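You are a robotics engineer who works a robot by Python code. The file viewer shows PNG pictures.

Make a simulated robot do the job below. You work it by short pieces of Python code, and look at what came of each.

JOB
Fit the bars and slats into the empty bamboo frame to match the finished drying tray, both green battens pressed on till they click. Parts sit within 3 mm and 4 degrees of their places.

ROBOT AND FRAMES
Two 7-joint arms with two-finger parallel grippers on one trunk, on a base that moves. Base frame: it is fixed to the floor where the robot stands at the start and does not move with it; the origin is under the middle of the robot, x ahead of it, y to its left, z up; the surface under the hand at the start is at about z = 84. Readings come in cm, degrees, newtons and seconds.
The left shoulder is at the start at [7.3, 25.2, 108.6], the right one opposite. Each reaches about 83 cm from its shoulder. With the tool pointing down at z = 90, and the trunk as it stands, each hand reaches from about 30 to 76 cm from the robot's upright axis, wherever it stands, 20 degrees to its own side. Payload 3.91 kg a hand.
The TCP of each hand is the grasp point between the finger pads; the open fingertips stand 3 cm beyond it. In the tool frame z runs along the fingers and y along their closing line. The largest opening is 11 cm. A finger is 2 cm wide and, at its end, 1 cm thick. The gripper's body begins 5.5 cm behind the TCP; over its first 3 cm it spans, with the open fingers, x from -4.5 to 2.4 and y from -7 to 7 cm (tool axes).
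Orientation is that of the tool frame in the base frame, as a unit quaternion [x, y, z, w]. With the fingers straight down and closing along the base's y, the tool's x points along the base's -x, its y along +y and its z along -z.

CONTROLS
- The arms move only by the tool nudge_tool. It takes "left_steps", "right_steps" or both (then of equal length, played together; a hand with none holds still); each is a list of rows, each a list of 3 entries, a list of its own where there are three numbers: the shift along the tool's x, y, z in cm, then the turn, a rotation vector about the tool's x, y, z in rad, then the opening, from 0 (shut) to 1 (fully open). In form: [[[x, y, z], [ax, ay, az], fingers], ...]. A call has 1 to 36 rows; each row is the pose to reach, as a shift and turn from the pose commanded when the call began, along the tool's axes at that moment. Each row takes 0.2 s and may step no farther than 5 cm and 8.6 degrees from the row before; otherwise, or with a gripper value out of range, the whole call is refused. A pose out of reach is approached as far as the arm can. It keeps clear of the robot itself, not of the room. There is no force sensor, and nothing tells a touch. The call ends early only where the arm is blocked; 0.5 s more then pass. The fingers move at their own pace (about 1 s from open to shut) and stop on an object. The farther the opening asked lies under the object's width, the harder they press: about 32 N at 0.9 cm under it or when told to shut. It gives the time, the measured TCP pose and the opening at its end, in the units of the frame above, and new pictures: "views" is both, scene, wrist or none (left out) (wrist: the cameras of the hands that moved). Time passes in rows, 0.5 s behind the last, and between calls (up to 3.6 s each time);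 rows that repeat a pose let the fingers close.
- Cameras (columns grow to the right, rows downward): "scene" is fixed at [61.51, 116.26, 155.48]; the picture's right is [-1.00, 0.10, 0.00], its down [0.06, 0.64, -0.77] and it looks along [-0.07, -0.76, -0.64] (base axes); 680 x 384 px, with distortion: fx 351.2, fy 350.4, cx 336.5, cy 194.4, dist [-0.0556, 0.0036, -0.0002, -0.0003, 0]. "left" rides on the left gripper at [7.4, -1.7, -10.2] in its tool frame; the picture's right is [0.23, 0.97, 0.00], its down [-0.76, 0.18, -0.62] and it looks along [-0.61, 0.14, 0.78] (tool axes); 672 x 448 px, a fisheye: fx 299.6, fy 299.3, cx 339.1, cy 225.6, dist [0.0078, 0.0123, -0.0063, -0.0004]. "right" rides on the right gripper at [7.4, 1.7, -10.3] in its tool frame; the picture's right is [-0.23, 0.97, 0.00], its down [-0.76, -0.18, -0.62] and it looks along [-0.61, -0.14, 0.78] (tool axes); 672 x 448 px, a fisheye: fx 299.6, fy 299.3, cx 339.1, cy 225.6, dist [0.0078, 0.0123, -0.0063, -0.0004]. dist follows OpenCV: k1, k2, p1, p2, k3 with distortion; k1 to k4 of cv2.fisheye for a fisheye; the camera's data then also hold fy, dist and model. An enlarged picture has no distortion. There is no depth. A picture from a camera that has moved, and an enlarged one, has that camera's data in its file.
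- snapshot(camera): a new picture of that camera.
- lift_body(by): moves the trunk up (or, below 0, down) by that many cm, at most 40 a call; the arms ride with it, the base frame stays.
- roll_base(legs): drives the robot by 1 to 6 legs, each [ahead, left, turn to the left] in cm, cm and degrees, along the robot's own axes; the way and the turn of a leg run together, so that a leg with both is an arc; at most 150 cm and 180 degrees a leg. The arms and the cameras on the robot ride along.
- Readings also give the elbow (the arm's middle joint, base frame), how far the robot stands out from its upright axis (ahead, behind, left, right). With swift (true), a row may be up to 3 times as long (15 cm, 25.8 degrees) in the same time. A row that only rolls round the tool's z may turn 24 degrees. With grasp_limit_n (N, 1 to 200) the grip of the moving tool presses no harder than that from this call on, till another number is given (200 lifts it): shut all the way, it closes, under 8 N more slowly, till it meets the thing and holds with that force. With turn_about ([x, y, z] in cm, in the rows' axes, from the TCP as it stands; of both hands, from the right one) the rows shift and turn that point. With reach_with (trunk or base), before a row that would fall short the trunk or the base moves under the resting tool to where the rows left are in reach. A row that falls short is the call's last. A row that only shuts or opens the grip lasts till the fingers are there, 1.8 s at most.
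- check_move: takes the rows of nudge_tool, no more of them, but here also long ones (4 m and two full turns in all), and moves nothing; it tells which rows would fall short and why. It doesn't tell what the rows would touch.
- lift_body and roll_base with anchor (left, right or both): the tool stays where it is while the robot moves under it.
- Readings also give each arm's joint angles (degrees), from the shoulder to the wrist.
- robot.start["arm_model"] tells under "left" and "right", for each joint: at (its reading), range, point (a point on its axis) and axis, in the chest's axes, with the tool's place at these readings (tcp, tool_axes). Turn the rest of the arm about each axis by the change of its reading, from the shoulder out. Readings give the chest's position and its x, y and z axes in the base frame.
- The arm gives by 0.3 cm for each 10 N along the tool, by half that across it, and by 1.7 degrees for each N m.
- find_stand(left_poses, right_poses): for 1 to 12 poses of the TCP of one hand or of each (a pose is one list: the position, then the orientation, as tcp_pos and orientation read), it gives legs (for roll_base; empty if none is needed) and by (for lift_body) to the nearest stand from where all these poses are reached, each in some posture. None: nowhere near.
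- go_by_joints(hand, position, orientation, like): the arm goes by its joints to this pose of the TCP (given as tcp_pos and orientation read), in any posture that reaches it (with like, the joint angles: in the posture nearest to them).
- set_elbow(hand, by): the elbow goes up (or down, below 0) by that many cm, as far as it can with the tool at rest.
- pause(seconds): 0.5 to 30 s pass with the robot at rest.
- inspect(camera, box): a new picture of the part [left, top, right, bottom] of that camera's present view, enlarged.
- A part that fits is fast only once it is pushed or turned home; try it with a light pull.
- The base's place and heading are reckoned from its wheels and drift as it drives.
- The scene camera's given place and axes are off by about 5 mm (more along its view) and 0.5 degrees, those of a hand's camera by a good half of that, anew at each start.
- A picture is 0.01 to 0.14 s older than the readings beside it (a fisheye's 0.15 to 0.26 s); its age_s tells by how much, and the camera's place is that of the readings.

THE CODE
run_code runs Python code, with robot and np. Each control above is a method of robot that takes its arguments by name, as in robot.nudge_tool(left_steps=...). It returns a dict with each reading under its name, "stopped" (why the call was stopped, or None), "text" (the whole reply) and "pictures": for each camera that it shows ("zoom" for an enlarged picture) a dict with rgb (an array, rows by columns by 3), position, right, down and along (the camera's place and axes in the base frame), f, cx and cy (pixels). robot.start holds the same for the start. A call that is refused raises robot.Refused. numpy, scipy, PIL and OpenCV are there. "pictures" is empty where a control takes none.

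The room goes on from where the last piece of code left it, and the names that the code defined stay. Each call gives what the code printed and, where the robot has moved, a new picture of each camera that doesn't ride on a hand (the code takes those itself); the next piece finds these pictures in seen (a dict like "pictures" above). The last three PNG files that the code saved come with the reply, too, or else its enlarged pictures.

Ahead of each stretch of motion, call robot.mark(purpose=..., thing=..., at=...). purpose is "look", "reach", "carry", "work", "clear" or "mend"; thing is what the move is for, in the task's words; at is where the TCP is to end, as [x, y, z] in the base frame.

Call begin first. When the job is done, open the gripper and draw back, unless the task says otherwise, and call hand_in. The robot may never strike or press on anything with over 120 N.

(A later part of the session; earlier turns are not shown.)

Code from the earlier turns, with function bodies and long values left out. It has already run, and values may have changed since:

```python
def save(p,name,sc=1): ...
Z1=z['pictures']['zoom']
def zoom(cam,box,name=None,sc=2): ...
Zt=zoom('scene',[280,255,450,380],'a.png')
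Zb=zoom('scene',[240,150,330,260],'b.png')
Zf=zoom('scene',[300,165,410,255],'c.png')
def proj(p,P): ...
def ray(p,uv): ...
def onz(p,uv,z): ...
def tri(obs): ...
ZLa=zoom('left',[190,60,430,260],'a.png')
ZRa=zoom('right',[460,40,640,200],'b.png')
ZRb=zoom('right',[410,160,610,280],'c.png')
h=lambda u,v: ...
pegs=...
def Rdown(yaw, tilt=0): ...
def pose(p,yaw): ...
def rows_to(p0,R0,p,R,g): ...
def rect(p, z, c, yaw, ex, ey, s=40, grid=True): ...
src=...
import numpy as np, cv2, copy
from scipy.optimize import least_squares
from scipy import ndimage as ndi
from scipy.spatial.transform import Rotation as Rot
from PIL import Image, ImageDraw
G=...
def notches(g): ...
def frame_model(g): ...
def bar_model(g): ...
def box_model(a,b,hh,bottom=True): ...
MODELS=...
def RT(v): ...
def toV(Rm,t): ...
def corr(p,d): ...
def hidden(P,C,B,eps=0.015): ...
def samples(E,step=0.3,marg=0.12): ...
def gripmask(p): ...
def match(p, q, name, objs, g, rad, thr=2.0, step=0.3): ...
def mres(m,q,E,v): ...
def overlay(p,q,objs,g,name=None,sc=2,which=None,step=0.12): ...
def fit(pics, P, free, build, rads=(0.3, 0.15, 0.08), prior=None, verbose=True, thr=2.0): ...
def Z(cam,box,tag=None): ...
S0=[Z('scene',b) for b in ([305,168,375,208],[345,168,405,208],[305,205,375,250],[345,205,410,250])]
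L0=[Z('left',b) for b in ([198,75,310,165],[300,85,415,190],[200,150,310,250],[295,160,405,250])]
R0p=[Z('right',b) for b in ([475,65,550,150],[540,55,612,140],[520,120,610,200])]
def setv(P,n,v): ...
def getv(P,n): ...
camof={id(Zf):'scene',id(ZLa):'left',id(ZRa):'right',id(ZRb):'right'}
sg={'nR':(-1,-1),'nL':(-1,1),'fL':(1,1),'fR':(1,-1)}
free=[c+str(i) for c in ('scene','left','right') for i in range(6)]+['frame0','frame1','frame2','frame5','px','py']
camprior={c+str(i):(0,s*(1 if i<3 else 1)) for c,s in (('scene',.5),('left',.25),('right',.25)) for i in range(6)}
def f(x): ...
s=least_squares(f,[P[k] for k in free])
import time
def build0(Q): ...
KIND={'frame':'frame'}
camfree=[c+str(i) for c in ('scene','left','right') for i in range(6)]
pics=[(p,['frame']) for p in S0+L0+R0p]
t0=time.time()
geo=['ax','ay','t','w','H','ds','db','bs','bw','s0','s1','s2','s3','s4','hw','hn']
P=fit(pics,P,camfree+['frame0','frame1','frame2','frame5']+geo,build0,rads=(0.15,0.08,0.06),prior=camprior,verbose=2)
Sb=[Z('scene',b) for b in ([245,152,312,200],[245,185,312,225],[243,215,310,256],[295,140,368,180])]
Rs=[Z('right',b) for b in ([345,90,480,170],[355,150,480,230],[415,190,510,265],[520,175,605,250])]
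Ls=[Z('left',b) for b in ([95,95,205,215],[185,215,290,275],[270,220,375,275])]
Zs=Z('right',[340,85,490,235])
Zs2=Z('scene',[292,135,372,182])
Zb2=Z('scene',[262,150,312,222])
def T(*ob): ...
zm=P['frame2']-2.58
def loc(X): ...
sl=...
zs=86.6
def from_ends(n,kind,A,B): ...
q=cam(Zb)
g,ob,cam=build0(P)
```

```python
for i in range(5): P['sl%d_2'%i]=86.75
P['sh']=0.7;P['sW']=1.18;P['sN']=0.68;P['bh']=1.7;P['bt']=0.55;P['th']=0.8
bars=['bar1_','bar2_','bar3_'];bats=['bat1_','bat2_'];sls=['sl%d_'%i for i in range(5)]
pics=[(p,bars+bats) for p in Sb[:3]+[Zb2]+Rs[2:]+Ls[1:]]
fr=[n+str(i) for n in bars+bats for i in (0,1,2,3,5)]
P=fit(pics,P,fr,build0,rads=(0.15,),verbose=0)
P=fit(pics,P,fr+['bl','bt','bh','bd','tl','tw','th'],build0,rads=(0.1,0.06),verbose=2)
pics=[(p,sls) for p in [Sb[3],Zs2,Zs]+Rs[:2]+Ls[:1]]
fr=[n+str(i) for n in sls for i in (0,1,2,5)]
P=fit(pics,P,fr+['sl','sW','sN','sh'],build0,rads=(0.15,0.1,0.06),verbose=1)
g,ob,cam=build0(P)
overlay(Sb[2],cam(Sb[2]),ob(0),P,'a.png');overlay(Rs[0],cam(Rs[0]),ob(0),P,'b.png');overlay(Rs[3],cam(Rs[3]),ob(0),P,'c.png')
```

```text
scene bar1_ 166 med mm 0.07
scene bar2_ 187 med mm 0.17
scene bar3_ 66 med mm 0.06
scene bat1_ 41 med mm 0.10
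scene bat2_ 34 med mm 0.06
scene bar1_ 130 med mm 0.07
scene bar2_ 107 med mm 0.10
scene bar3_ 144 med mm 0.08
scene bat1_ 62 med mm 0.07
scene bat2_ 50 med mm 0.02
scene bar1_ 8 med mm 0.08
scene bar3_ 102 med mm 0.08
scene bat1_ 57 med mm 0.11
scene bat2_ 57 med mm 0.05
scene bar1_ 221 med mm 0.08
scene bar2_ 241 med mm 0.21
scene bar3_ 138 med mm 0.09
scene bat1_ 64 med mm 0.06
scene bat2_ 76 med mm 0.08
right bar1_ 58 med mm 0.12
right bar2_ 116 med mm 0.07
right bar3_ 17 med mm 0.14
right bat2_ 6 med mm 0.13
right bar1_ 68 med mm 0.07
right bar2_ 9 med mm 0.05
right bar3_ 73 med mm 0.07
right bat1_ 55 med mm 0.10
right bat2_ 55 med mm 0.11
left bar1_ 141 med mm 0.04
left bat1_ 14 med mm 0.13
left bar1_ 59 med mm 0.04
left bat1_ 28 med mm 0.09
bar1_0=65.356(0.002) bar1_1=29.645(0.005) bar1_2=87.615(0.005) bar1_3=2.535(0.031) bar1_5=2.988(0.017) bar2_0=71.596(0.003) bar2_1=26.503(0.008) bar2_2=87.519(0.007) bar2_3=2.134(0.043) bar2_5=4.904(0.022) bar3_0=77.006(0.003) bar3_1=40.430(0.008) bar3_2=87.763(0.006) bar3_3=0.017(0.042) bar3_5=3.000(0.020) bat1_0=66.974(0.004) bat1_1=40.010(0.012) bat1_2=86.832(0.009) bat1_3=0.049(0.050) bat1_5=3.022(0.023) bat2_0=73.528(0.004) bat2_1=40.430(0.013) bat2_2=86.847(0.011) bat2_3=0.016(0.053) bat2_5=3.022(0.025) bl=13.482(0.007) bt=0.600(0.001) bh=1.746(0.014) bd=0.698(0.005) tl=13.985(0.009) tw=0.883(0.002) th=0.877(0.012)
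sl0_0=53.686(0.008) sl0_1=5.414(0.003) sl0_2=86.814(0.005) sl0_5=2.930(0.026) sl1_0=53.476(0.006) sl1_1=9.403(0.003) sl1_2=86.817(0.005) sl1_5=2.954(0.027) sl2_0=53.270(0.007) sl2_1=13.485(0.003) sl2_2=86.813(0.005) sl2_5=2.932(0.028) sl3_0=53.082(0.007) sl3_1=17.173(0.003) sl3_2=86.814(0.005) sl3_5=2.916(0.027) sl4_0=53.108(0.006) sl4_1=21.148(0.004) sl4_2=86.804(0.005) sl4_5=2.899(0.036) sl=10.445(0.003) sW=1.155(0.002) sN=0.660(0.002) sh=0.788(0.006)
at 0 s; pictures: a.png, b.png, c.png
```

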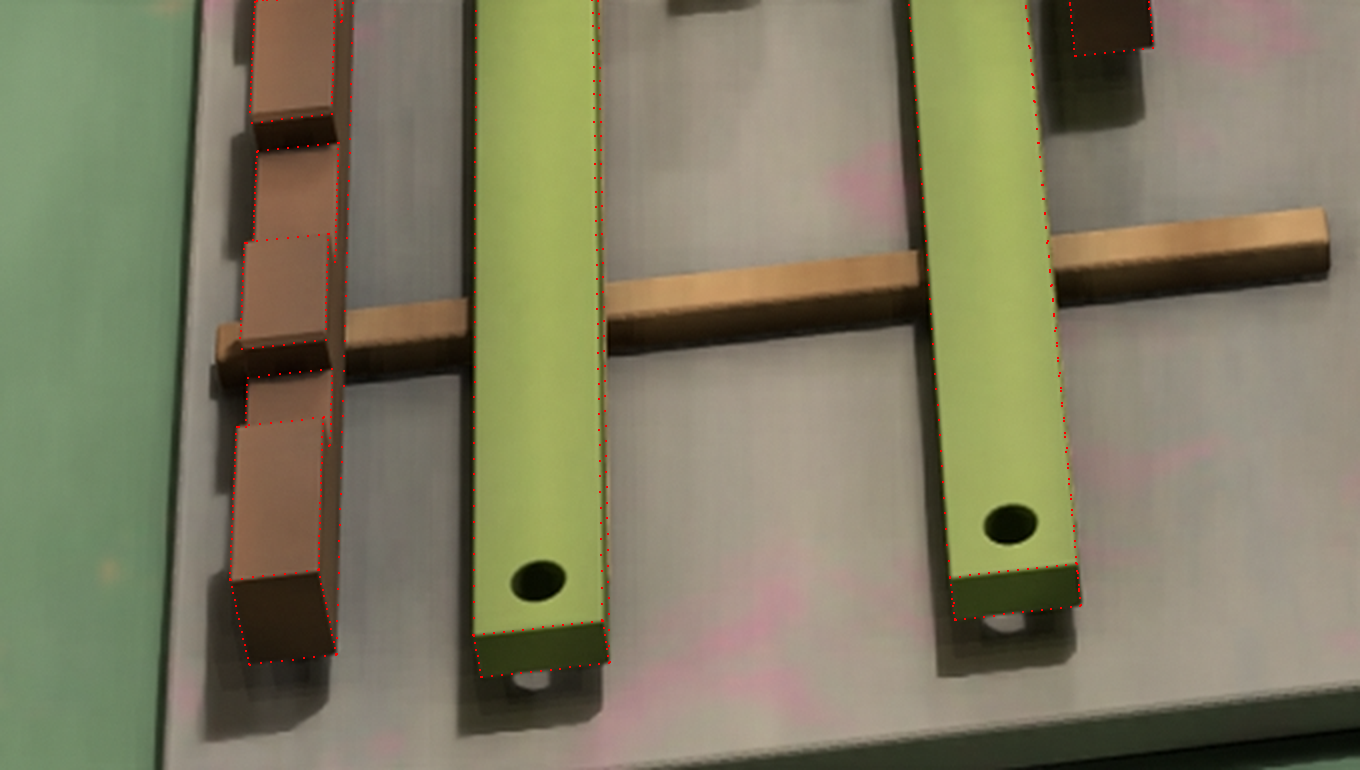

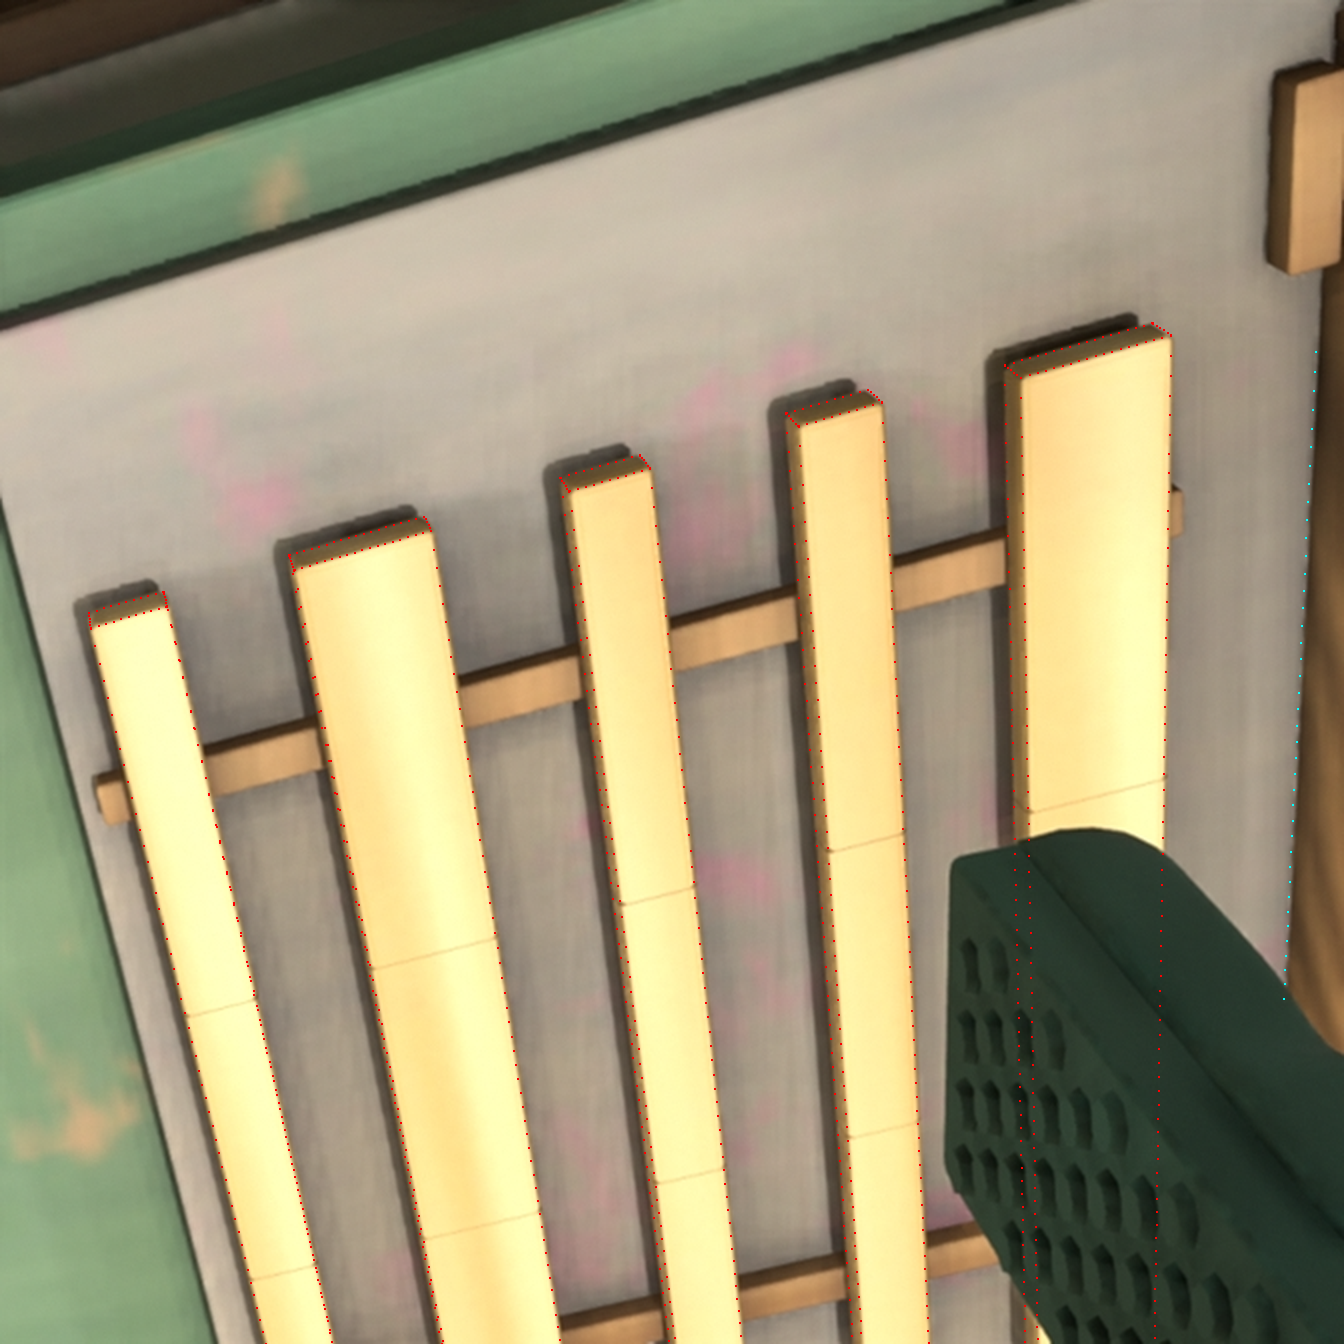

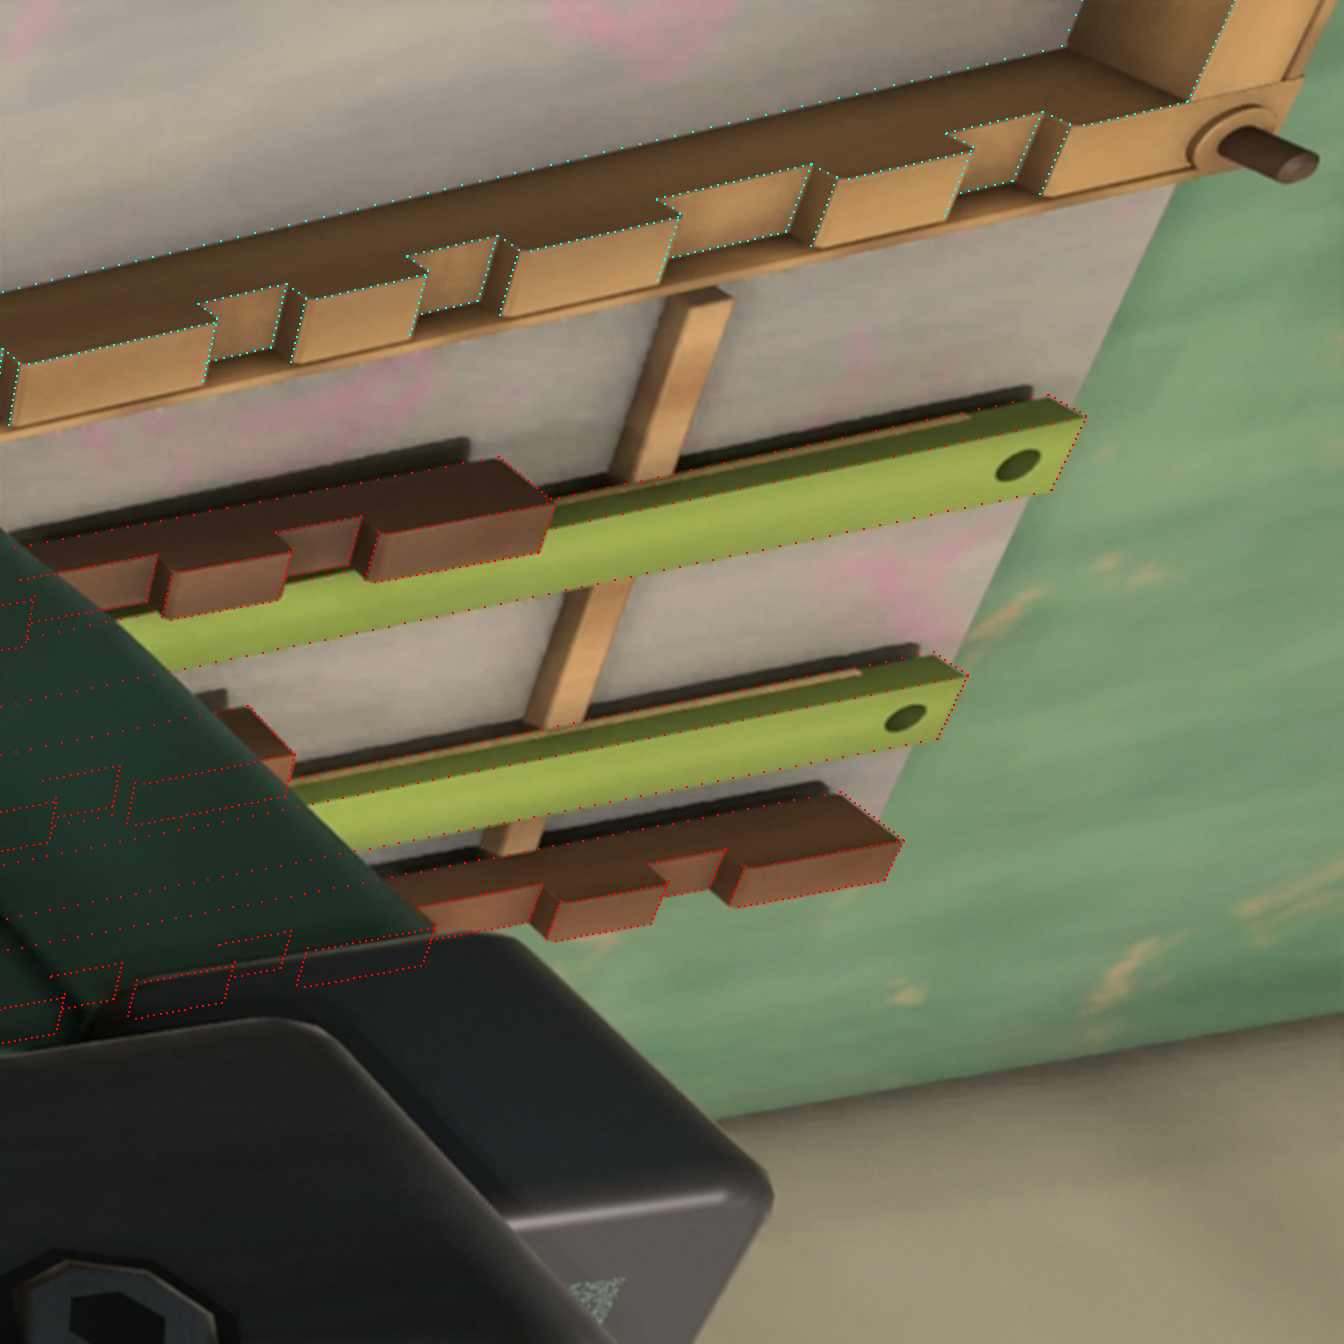

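```python
pics=[(p,bars) for p in Sb[:3]+[Zb2]+Rs[2:]+Ls[1:]]
P=fit(pics,P,[n+str(i) for n in bars for i in range(6)],build0,rads=(0.15,0.1,0.06),verbose=1)
g,ob,cam=build0(P)
overlay(Zb2,cam(Zb2),ob(0),P,'a.png')
Zk=Z('scene',[350,130,560,320])
q=cam(Zk)
for nm,uv,yy in (('L knee',(572,429),15),('L knee',(572,429),12),('R knee',(511,297),-6),('L ankle',(622,608),14),('L hip',(884,205),15)):
    d=ray(q,h(*uv));print(nm,(q['position']+d*(yy-q['position'][1])/d[1]).round(1))
print('table edge',[onz(q,h(*uv),84.3).round(1) for uv in ((310,5),(620,760))])
print('shelf gap',T((ZLa,(551,177)),(ZRa,(246,926))),T((ZLa,(672,84)),(ZRa,(123,909))),T((ZLa,(1152,238)),(ZRa,(450,823))))
```

```text
bar1_0=65.356(0.003) bar1_1=29.645(0.005) bar1_2=87.615(0.004) bar1_3=2.535(0.031) bar1_4=-0.011(0.179) bar1_5=2.988(0.019) bar2_0=71.592(0.004) bar2_1=26.501(0.008) bar2_2=87.520(0.007) bar2_3=2.127(0.042) bar2_4=-0.250(0.227) bar2_5=4.900(0.023) bar3_0=77.005(0.003) bar3_1=40.430(0.008) bar3_2=87.763(0.006) bar3_3=0.019(0.042) bar3_4=-0.101(0.198) bar3_5=3.001(0.020)
L knee [ 9.8 15.  43.1]
L knee [ 8.3 12.  39.7]
R knee [11.1 -6.  44.4]
L ankle [-3.4 14.   7.3]
L hip [-16.7  15.   72.3]
table edge [array([37.5, -9. , 84.3]), array([33.9, 77.3, 84.3])]
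shelf gap [37.8217533  30.36868436 60.10682511] [37.98820656 30.32047642 11.29789971] [36.53954242 59.83644369 36.41742513]
at 0 s; pictures: a.png
```

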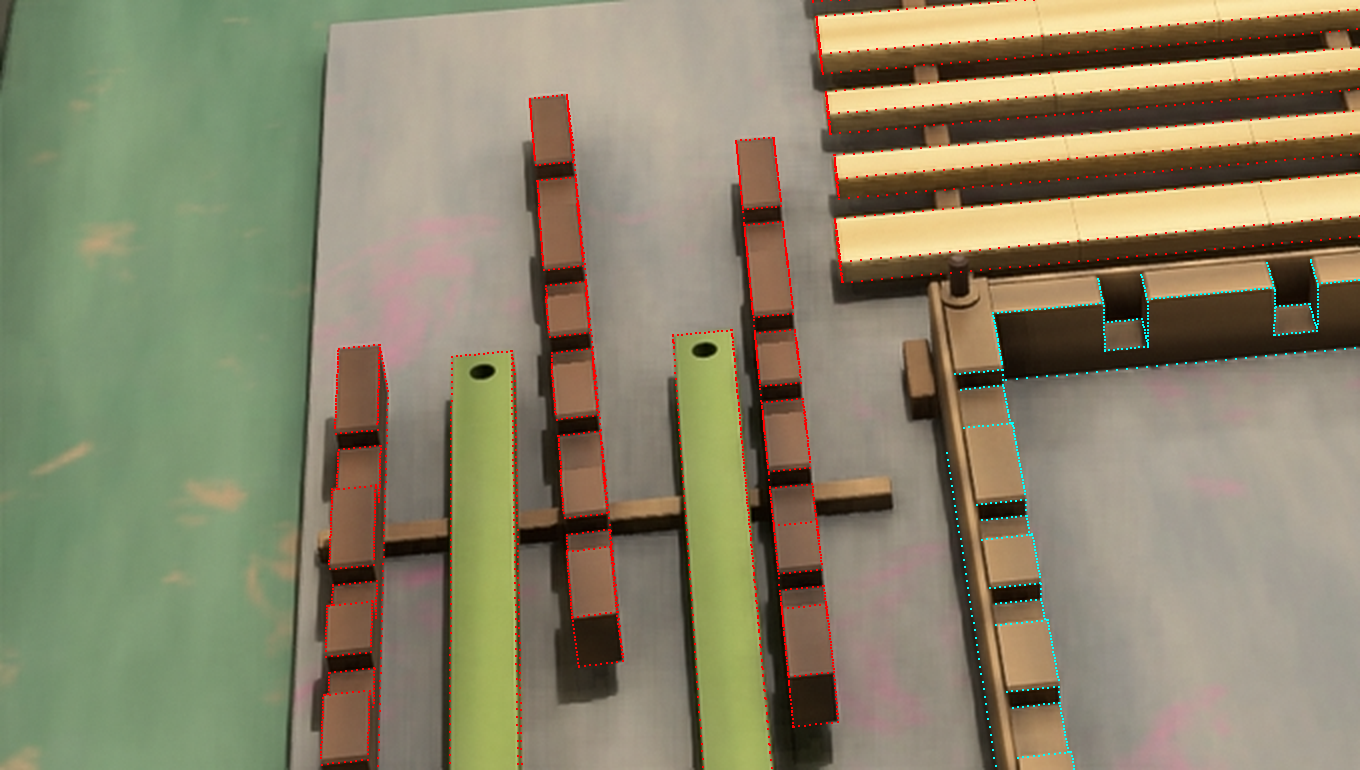

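```python
AM=robot.start['arm_model']
def fk(side,qd,chest):
    m=AM[side];Rm=np.eye(3);t=np.zeros(3);pts=[]
    for i in range(7):
        pts.append(Rm@np.array(m['point'][i])+t)
        a=np.array(m['axis'][i]);a/=np.linalg.norm(a);Ri=Rot.from_rotvec(a*np.radians(qd[i]-m['at'][i])).as_matrix();pt=np.array(m['point'][i])
        t=t+Rm@(pt-Ri@pt);Rm=Rm@Ri
    cp,cR=chest
    return cp+cR@(Rm@np.array(m['tcp'])+t),cR@Rm@np.array(m['tool_axes']).T,[cp+cR@x for x in pts]
ch0=(np.array(robot.start['chest position']),np.array(robot.start['chest axes']).T)
print(fk('left',robot.start['left_joint angles'],ch0)[:2])
rng=np.array(AM['left']['range']);mid=rng.mean(1);half=(rng[:,1]-rng[:,0])/2
def ik(p,R,chest,q0,side='left'):
    def f(q,w):
        a,b,_=fk(side,q,chest)
        return np.r_[a-p,30*Rot.from_matrix(b@R.as_matrix().T).as_rotvec(),w*((q-mid)/half)**3]
    q=np.clip(q0,rng[:,0]+1,rng[:,1]-1)
    for w in (1,0.05): q=least_squares(f,q,args=(w,),bounds=(rng[:,0],rng[:,1]),max_nfev=40).x
    return q,np.linalg.norm(f(q,0))
def chest_at(dx,dy,hd):
    Rz=Rot.from_euler('z',hd,degrees=True).as_matrix();return (Rz@ch0[0]+[dx,dy,0],Rz@ch0[1])
def test(dx,dy,hd,yw=93,q0=None):
    ch=chest_at(dx,dy,hd);q=np.array(q0 if q0 is not None else [90,50,-70,70,0,-80,0.])
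    print('stand',dx,dy,hd,'yaw',yw)
    for p,y in (([65.6,24,89.3],yw),([44.3,33,89.5],yw),([71.8,24,89.3],yw),([77,40,89.3],yw),([77,40,95],yw),([50.6,5.3,88.7],3),([46,48.5,90],3),([39.1,38.5,91],yw),([39.8,27,91.7],yw),([38.5,50,91.7],yw)):
        q,e=ik(np.array(p),Rdown(y),ch,q);print('  ',p,y,q.round(0),round(e,2),fk('left',q,ch)[2][3].round(0))
for a in ((11,5,0),(5,10,-15),(0,12,-28)):
    test(*a)
test(5,10,-15,-87)
```

```text
(array([ 34.98908541,  42.21903567, 116.28888442]), array([[-1.00002962e+00, -2.28156552e-04,  3.33564246e-04],
       [-2.76108004e-04,  1.00000075e+00, -1.97032227e-04],
       [-3.33510117e-04, -1.49593993e-04, -1.00002879e+00]]))
stand 11 5 0 yaw 93
   [65.6, 24, 89.3] 93 [123.  38. -94.  95.  92. -87. 150.] 0.0 [ 47.  48. 110.]
   [44.3, 33, 89.5] 93 [116.  72. -85. 143.  89. -91. 164.] 0.0 [ 31.  61. 108.]
   [71.8, 24, 89.3] 93 [122.  30. -93.  77.  92. -88. 140.] 0.0 [ 49.  44. 109.]
   [77, 40, 89.3] 93 [120.  36. -89.  56.  89. -90. 113.] 0.0 [ 47.  47. 108.]
   [77, 40, 95] 93 [127.  36. -92.  55.  93. -94. 112.] 0.0 [ 47.  47. 112.]
   [50.6, 5.3, 88.7] 3 [125.  15. -96. 112.  92. -84. 100.] 0.0 [ 51.  36. 111.]
   [46, 48.5, 90] 3 [ 38. 109. -18. 129.  99. -71.  36.] 0.0 [ 20.  62. 119.]
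   [39.1, 38.5, 91] 93 [  5.  93.  28. 144.  96. -90. 148.] 2.77 [ 22.  63. 110.]
   [39.8, 27, 91.7] 93 [-11. 134.  42. 144. 107. -61. 172.] 3.29 [ 36.  53. 126.]
   [38.5, 50, 91.7] 93 [ 72. 117. -50. 139. 100. -72. 120.] 0.0 [ 11.  61. 120.]
stand 5 10 -15 yaw 93
   [65.6, 24, 89.3] 93 [122.  50. -92.  95.  90. -89. 153.] 0.0 [ 48.  49. 109.]
   [44.3, 33, 89.5] 93 [105.  83. -74. 144.  89. -92. 169.] 0.0 [ 34.  62. 107.]
   [71.8, 24, 89.3] 93 [121.  43. -91.  77.  91. -89. 142.] 0.0 [ 49.  45. 109.]
   [77, 40, 89.3] 93 [119.  50. -87.  58.  88. -91. 116.] 0.0 [ 48.  49. 108.]
   [77, 40, 95] 93 [126.  50. -90.  57.  91. -96. 116.] 0.0 [ 48.  49. 111.]
   [50.6, 5.3, 88.7] 3 [124.  26. -96. 110.  92. -85. 101.] 0.0 [ 52.  36. 110.]
   [46, 48.5, 90] 3 [ 70. 114. -51. 132.  98. -71.  41.] 0.0 [ 21.  64. 119.]
   [39.1, 38.5, 91] 93 [ 57. 108. -31. 144. 101. -76. 152.] 3.6 [ 25.  64. 118.]
   [39.8, 27, 91.7] 93 [  6. 141.  20. 144. 114. -48. 172.] 3.14 [ 37.  48. 131.]
   [38.5, 50, 91.7] 93 [ 89. 127. -67. 142.  99. -74. 126.] 0.0 [ 12.  63. 119.]
stand 0 12 -28 yaw 93
   [65.6, 24, 89.3] 93 [118.  65. -86.  95.  89. -91. 151.] 0.0 [ 47.  48. 108.]
   [44.3, 33, 89.5] 93 [ 46. 115. -28. 143.  96. -64. 164.] 0.0 [ 32.  58. 121.]
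   [71.8, 24, 89.3] 93 [119.  58. -88.  77.  89. -91. 140.] 0.0 [ 49.  45. 108.]
   [77, 40, 89.3] 93 [116.  64. -83.  56.  87. -92. 113.] 0.0 [ 47.  48. 108.]
   [77, 40, 95] 93 [125.  63. -86.  55.  87. -98. 113.] 0.0 [ 47.  47. 110.]
   [50.6, 5.3, 88.7] 3 [123.  42. -94. 111.  90. -87. 100.] 0.0 [ 51.  36. 109.]
   [46, 48.5, 90] 3 [ 88. 125. -71. 129.  98. -71.  38.] 0.0 [ 20.  63. 118.]
   [39.1, 38.5, 91] 93 [ 83. 120. -60. 144. 101. -74. 147.] 2.91 [ 23.  62. 119.]
   [39.8, 27, 91.7] 93 [ 21. 126.   1. 144. 109. -57. 172.] 3.18 [ 37.  51. 127.]
   [38.5, 50, 91.7] 93 [100. 139. -78. 139.  98. -76. 122.] 0.0 [ 11.  62. 118.]
stand 5 10 -15 yaw -87
   [65.6, 24, 89.3] -87 [121.  50. -91.  95.  90. -89. -27.] 0.0 [ 48.  49. 109.]
   [44.3, 33, 89.5] -87 [105.  83. -74. 144.  89. -92. -11.] 0.0 [ 34.  62. 107.]
   [71.8, 24, 89.3] -87 [121.  43. -91.  77.  91. -89. -38.] 0.0 [ 49.  45. 109.]
   [77, 40, 89.3] -87 [119.  50. -87.  58.  88. -91. -64.] 0.0 [ 48.  49. 108.]
   [77, 40, 95] -87 [126.  50. -90.  57.  91. -96. -64.] 0.0 [ 48.  49. 111.]
   [50.6, 5.3, 88.7] 3 [124.  26. -96. 110.  92. -85. 101.] 0.0 [ 52.  36. 110.]
   [46, 48.5, 90] 3 [ 70. 114. -51. 132.  98. -71.  41.] 0.0 [ 21.  64. 119.]
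   [39.1, 38.5, 91] -87 [ 58. 107. -31. 144. 101. -77. -28.] 3.6 [ 25.  64. 117.]
   [39.8, 27, 91.7] -87 [  84.   58.  -43.  144.   94. -114.    7.] 3.14 [42. 54. 99.]
   [38.5, 50, 91.7] -87 [ 91. 126. -68. 142.  99. -75. -54.] 0.0 [ 12.  64. 118.]
at 0 s; pictures: none, as the robot has not moved
```

```python
for a in ((0,0,-20),(2,-3,-17),(3,-6,-14)):
    test(*a)
```

```text
stand 0 0 -20 yaw 93
   [65.6, 24, 89.3] 93 [117.  65. -86.  88.  89. -91. 136.] 0.0 [ 41.  43. 108.]
   [44.3, 33, 89.5] 93 [ 59. 114. -43. 133.  98. -67. 140.] 0.0 [ 23.  52. 120.]
   [71.8, 24, 89.3] 93 [119.  56. -87.  69.  89. -91. 126.] 0.0 [ 44.  38. 108.]
   [77, 40, 89.3] 93 [117.  44. -70.  15.  73. -92.  83.] 0.0 [ 47.  32. 108.]
   [77, 40, 95] 93 [125.  42. -76.  11.  74. -96.  81.] 0.16 [ 47.  31. 111.]
   [50.6, 5.3, 88.7] 3 [122.  51. -93. 117.  90. -88.  89.] 0.0 [ 46.  36. 109.]
   [46, 48.5, 90] 3 [ 82. 119. -68. 112. 102. -72.  18.] 0.0 [ 17.  53. 118.]
   [39.1, 38.5, 91] 93 [ 85. 125. -66. 137.  99. -72. 128.] 0.0 [ 13.  53. 119.]
   [39.8, 27, 91.7] 93 [ 58. 112. -32. 144. 100. -73. 154.] 0.51 [ 24.  52. 120.]
   [38.5, 50, 91.7] 93 [ 93. 131. -76. 121. 102. -74. 103.] 0.0 [  9.  52. 118.]
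stand 2 -3 -17 yaw 93
   [65.6, 24, 89.3] 93 [117.  66. -86.  90.  89. -91. 134.] 0.0 [ 41.  42. 108.]
   [44.3, 33, 89.5] 93 [ 63. 115. -46. 133.  98. -68. 135.] 0.0 [ 21.  50. 120.]
   [71.8, 24, 89.3] 93 [119.  56. -88.  71.  89. -91. 125.] 0.0 [ 44.  38. 108.]
   [77, 40, 89.3] 93 [117.  45. -74.  19.  76. -92.  84.] 0.0 [ 47.  32. 108.]
   [77, 40, 95] 93 [125.  41. -76.  11.  74. -96.  79.] 0.04 [ 48.  30. 111.]
   [50.6, 5.3, 88.7] 3 [122.  52. -93. 121.  89. -88.  89.] 0.0 [ 45.  36. 109.]
   [46, 48.5, 90] 3 [ 81. 118. -67. 110. 103. -72.  14.] 0.0 [ 17.  51. 118.]
   [39.1, 38.5, 91] 93 [ 87. 125. -68. 135.  99. -72. 122.] 0.0 [ 12.  50. 119.]
   [39.8, 27, 91.7] 93 [ 63. 113. -38. 144. 100. -73. 149.] 0.69 [ 22.  50. 120.]
   [38.5, 50, 91.7] 93 [ 92. 130. -76. 118. 102. -74.  98.] 0.0 [  9.  50. 118.]
stand 3 -6 -14 yaw 93
   [65.6, 24, 89.3] 93 [118.  65. -86.  89.  89. -91. 131.] 0.0 [ 40.  41. 108.]
   [44.3, 33, 89.5] 93 [ 62. 114. -46. 130.  99. -68. 130.] 0.0 [ 20.  48. 120.]
   [71.8, 24, 89.3] 93 [119.  55. -88.  70.  89. -91. 122.] 0.0 [ 43.  36. 108.]
   [77, 40, 89.3] 93 [118.  40. -71.  11.  73. -91.  77.] 0.64 [ 47.  29. 108.]
   [77, 40, 95] 93 [125.  40. -75.  11.  73. -96.  77.] 0.83 [ 47.  29. 111.]
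   [50.6, 5.3, 88.7] 3 [121.  53. -92. 122.  89. -88.  86.] 0.0 [ 44.  35. 109.]
   [46, 48.5, 90] 3 [ 77. 115. -64. 106. 103. -72.   9.] 0.0 [ 16.  49. 118.]
   [39.1, 38.5, 91] 93 [ 85. 124. -67. 132. 100. -72. 117.] 0.0 [ 11.  48. 119.]
   [39.8, 27, 91.7] 93 [ 61. 117. -38. 144. 100. -69. 144.] 0.0 [ 19.  47. 121.]
   [38.5, 50, 91.7] 93 [ 90. 127. -74. 114. 103. -74.  94.] 0.0 [  9.  48. 118.]
at 0 s; pictures: none, as the robot has not moved
```

```python
Fa=Z('left',[165,120,265,220]);Fb=Z('left',[410,165,510,265])
def tcp(r,side='left'): return np.array(r[side+'_tcp_pos']),Rot.from_quat(r[side+'_orientation'])
p0,R0=tcp(robot.start)
for p,s,nm in ((Fa,-1,'a.png'),(Fb,1,'b.png')):
    im=Image.fromarray(p['rgb']).resize((1344,1344),Image.LANCZOS);d=ImageDraw.Draw(im)
    for x in (-1,1):
        for y in (5.5,6.5):
            for z in (3,2,1,0):
                u,v=(proj(cam(p),p0+R0.apply([x,s*y,z]))[0]+.5)*2-.5;d.ellipse([u-3,v-3,u+3,v+3],fill='red' if y==5.5 else 'yellow')
    im.save(nm)
```

```text
at 0 s; pictures: a.png, b.png
```

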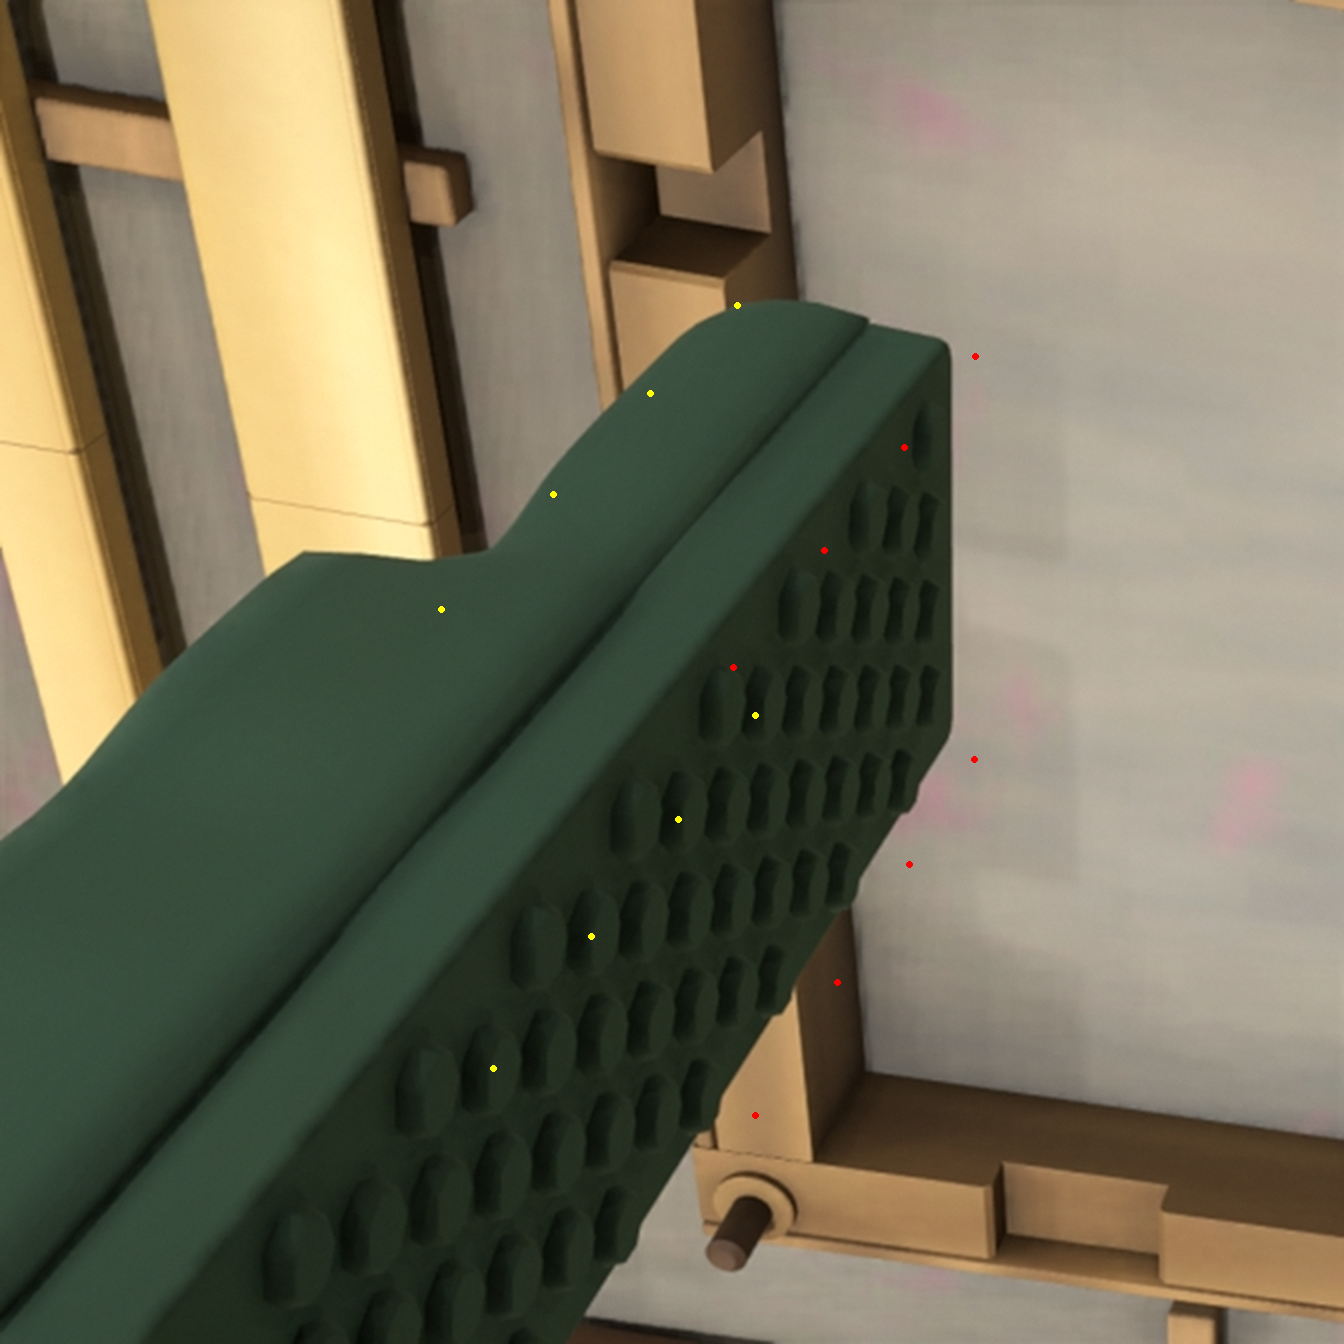

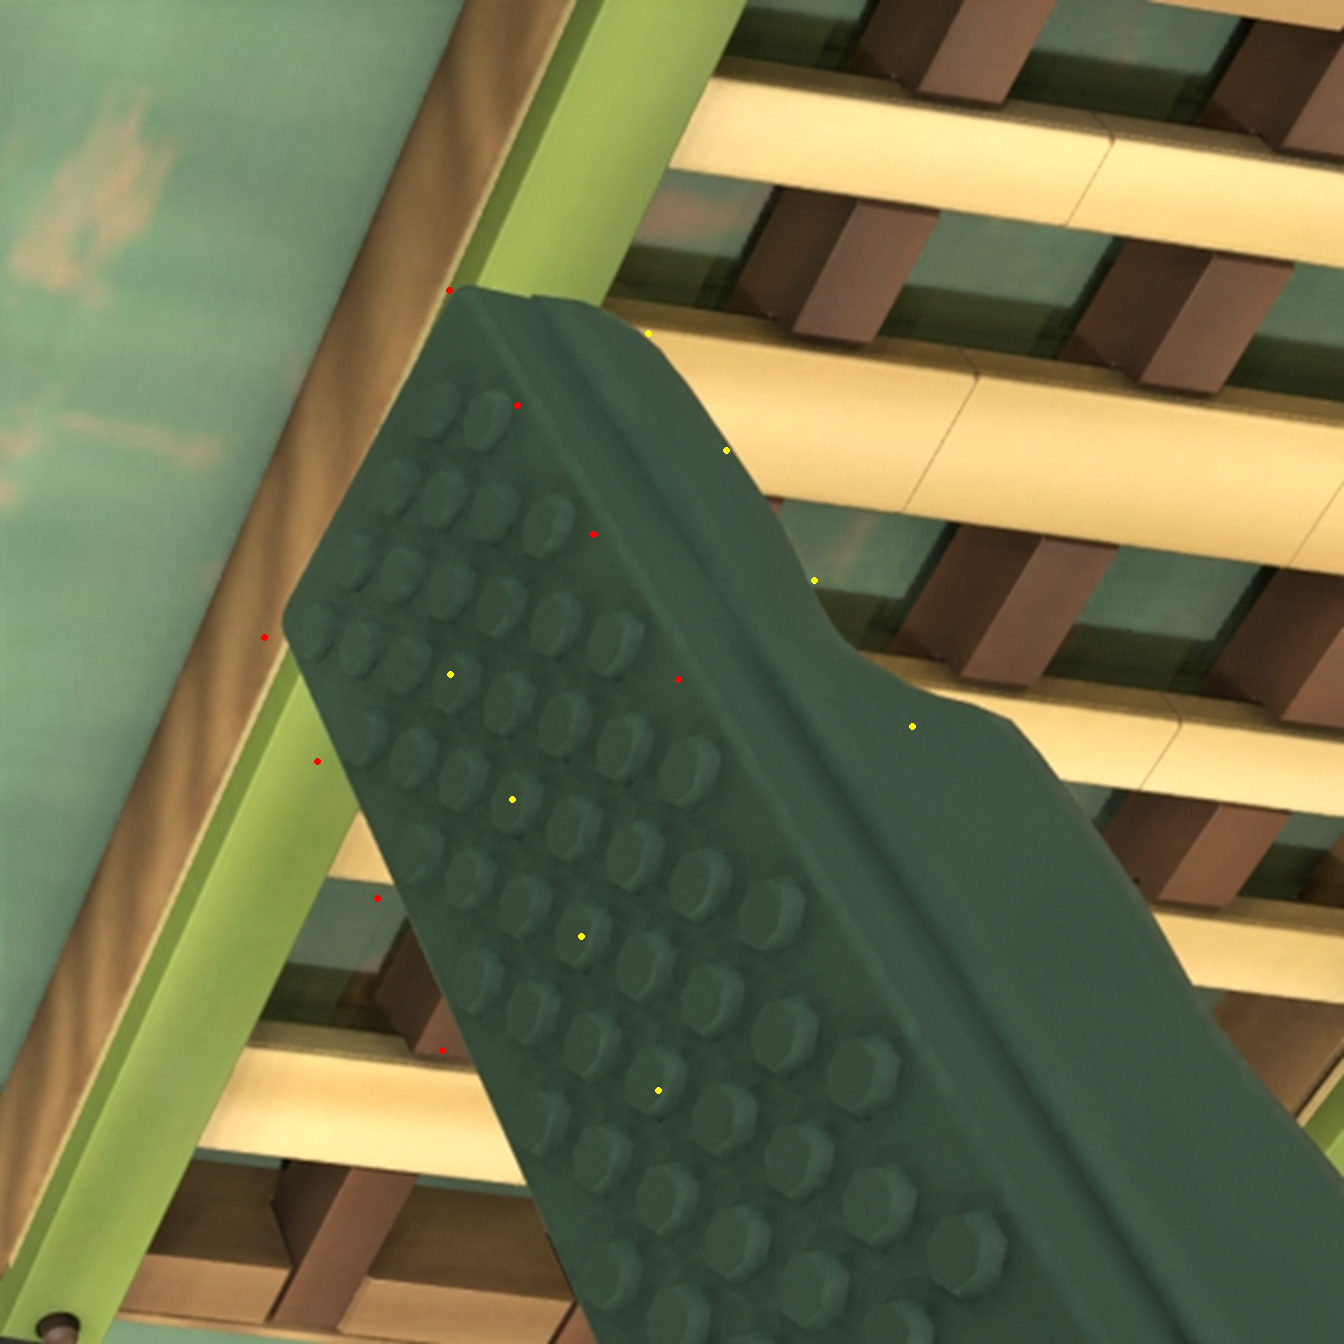

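```python
robot.mark(purpose='reach',thing='first bar',at=[48.9,30.5,116.4])
r=robot.roll_base(legs=[[2.5,1.5,-18]])
print(r['text']);last=r
L1=robot.snapshot(camera='left');print(L1['text'])
save(L1['pictures']['left'],'a.png',2)
```

```text
clock: 1.8
left_tcp_pos: [48.84, 30.6, 116.37]
left_orientation: [0.154, 0.988, 0.0, -0.001]
left_gripper_width: 10.99
left_joint angles: [39.4, 120.5, 18.6, 109.3, 128.8, -103.0, 26.7]
left_elbow: [26.26, 49.42, 126.63]
right_tcp_pos: [38.29, -6.88, 120.57]
right_orientation: [0.155, 0.988, 0.0, 0.001]
right_gripper_width: 10.99
right_joint angles: [148.4, 2.6, -65.3, 85.4, -61.6, 115.2, -84.7]
right_elbow: [29.7, -32.91, 125.23]
trunk travel left (down, up): [-35.0, 16.4]
robot x, y, heading: [2.78, 1.46, -17.6]
stands out: [44.2, 30.6, 61.3, 31.9]
chest position: [8.13, -0.6, 109.63]
chest axes: [[0.8183, -0.2626, -0.5114], [0.3056, 0.9522, -0.0001], [0.4869, -0.1562, 0.8594]]
taken
at 2 s; pictures: scene, a.png
```

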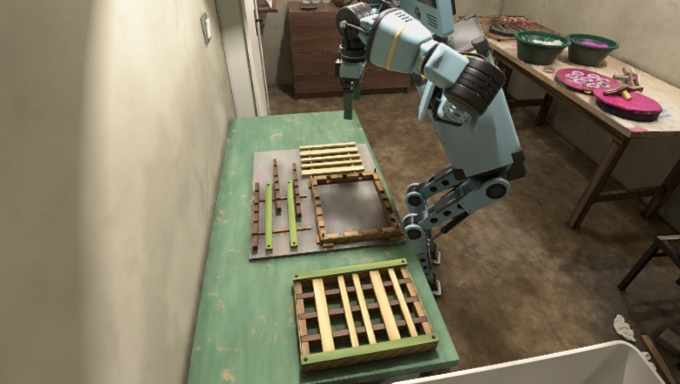

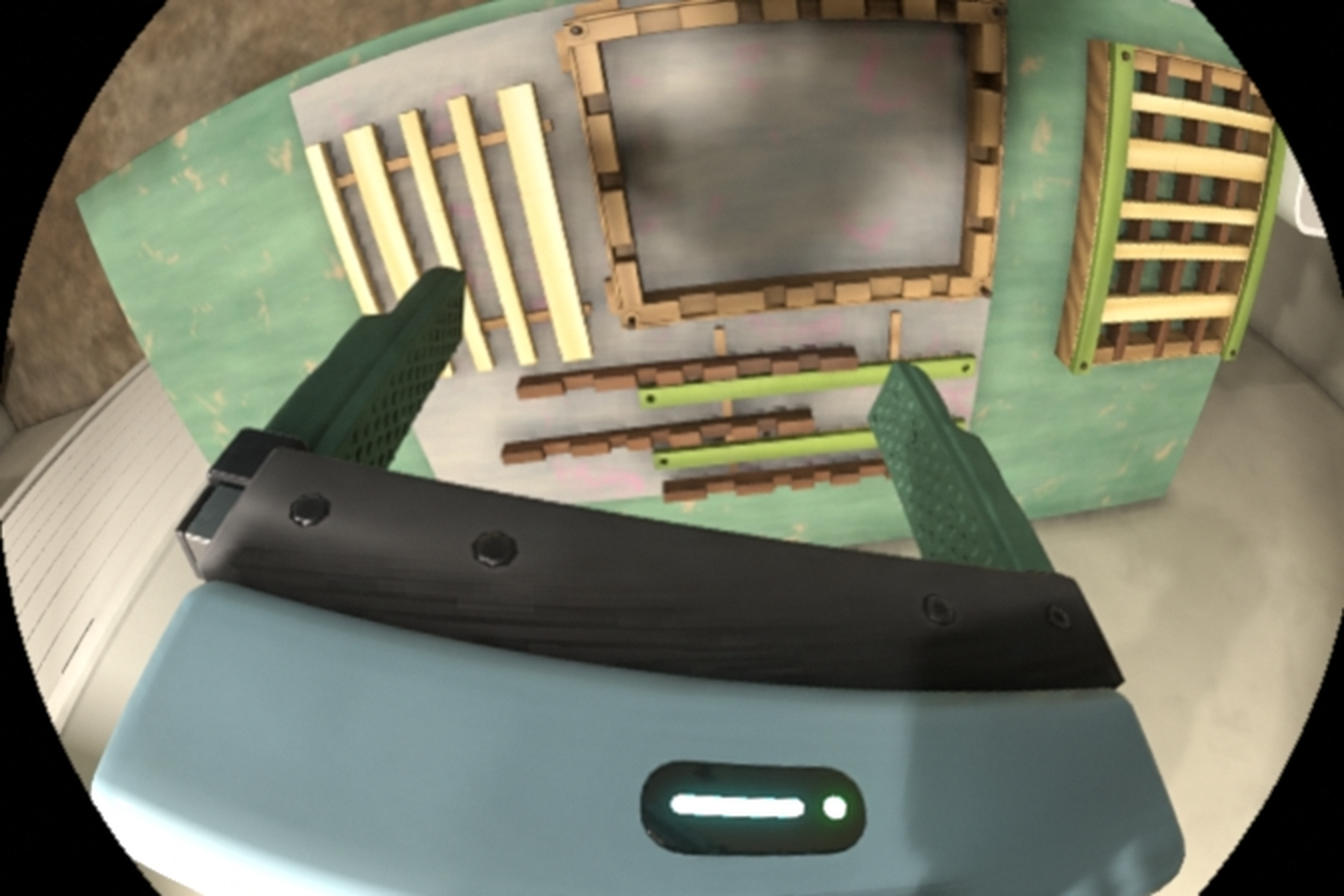

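```python
def tiles(boxes=None,cam_='left',tag=None):
    boxes=boxes or [[200,0,360,140],[340,0,510,140],[230,120,380,260],[350,120,500,260],[140,30,310,200]]
    return [Z(cam_,b,tag) for b in boxes]
V1=tiles(tag='v1')
print(V1[0]['position'],V1[0]['right'],V1[0]['along'])
def campose(p): 
    M=np.stack([p['right'],p['down'],p['along']],1);u,_,vt=np.linalg.svd(M);return u@vt,np.array(p['position'],float)
def withpose(p,M,c):
    q=dict(p);q['position']=c;q['right'],q['down'],q['along']=M.T;return q
def odo_apply(q,o):
    M,c=campose(q);Rz=Rot.from_euler('z',o[3],degrees=True).as_matrix();c0=np.array([50,38,0.])
    return withpose(q,Rz@M,Rz@(c-c0)+c0+o[:3])
def pnp(pics,names,P,init=None,rads=(0.5,0.25,0.12,0.06),verbose=1):
    # free camera correction (camera axes) for a set of tiles taken from one place
    Q=dict(P);setv(Q,'d',init if init is not None else getv(P,pics[0]['cam']))
    def b(Q):
        o={n:(k,getv(Q,n)) for n,k in KIND.items()}
        return Q,(lambda p:o),(lambda p:corr(p,getv(Q,'d')))
    Q=fit([(p,names) for p in pics],Q,['d%d'%i for i in range(6)],b,rads=rads,verbose=verbose)
    return getv(Q,'d')
d1=pnp(V1,list(KIND),P,verbose=2)
g,ob,cam=build0(P)
overlay(V1[2],corr(V1[2],d1),ob(0),P,'a.png')
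Ma,ca=campose(corr(V1[0],d1));Mb,cb=campose(cam(V1[0]))
print('world - reported',ca-cb,np.degrees(Rot.from_matrix(Ma@Mb.T).as_rotvec()))
p0,R0=tcp(last);print('cam in tool',R0.inv().apply(V1[0]['position']-p0))
for yw in (93,):
  for q in ([65.7,23.5,95],[71.8,24,95],[77.2,37,95]):
    r=robot.check_move(left_steps=[rows_to(p0,R0,q,Rdown(yw),0.5)]);print(yw,q,r['text'])
```

```text
[ 41.23  31.2  126.39] [0.0821 0.9966 0.0016] [ 0.6222 -0.05   -0.7813]
v1 frame 155 med mm 0.10
v1 sl0_ 12 med mm 0.22
v1 sl1_ 43 med mm 0.11
v1 sl2_ 59 med mm 0.12
v1 sl3_ 65 med mm 0.11
v1 sl4_ 71 med mm 0.15
v1 frame 297 med mm 0.11
v1 frame 103 med mm 0.06
v1 sl1_ 2 med mm 0.16
v1 sl2_ 31 med mm 0.10
v1 sl3_ 47 med mm 0.07
v1 sl4_ 48 med mm 0.06
v1 bar1_ 162 med mm 0.05
v1 bar2_ 192 med mm 0.06
v1 bar3_ 84 med mm 0.24
v1 bat1_ 36 med mm 0.17
v1 bat2_ 43 med mm 0.20
v1 frame 199 med mm 0.08
v1 bar1_ 95 med mm 0.08
v1 bar2_ 81 med mm 0.11
v1 bar3_ 158 med mm 0.09
v1 bat1_ 67 med mm 0.07
v1 bat2_ 65 med mm 0.07
v1 frame 73 med mm 0.10
v1 sl0_ 67 med mm 0.20
v1 sl1_ 80 med mm 0.12
v1 sl2_ 90 med mm 0.09
v1 sl3_ 97 med mm 0.08
v1 sl4_ 84 med mm 0.07
v1 bar1_ 67 med mm 0.06
d0=0.031(0.013) d1=0.360(0.011) d2=-0.111(0.005) d3=0.055(0.014) d4=-0.022(0.015) d5=-0.079(0.008)
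world - reported [-0.10427223  0.08814443  0.01737455] [-0.10871819 -0.00275238  0.08077525]
cam in tool [  7.45138713  -1.74762512 -10.00475568]
93 [65.7, 23.5, 95] every row is in reach
93 [71.8, 24, 95] every row is in reach
93 [77.2, 37, 95] every row is in reach
at 2 s; pictures: scene, a.png
```

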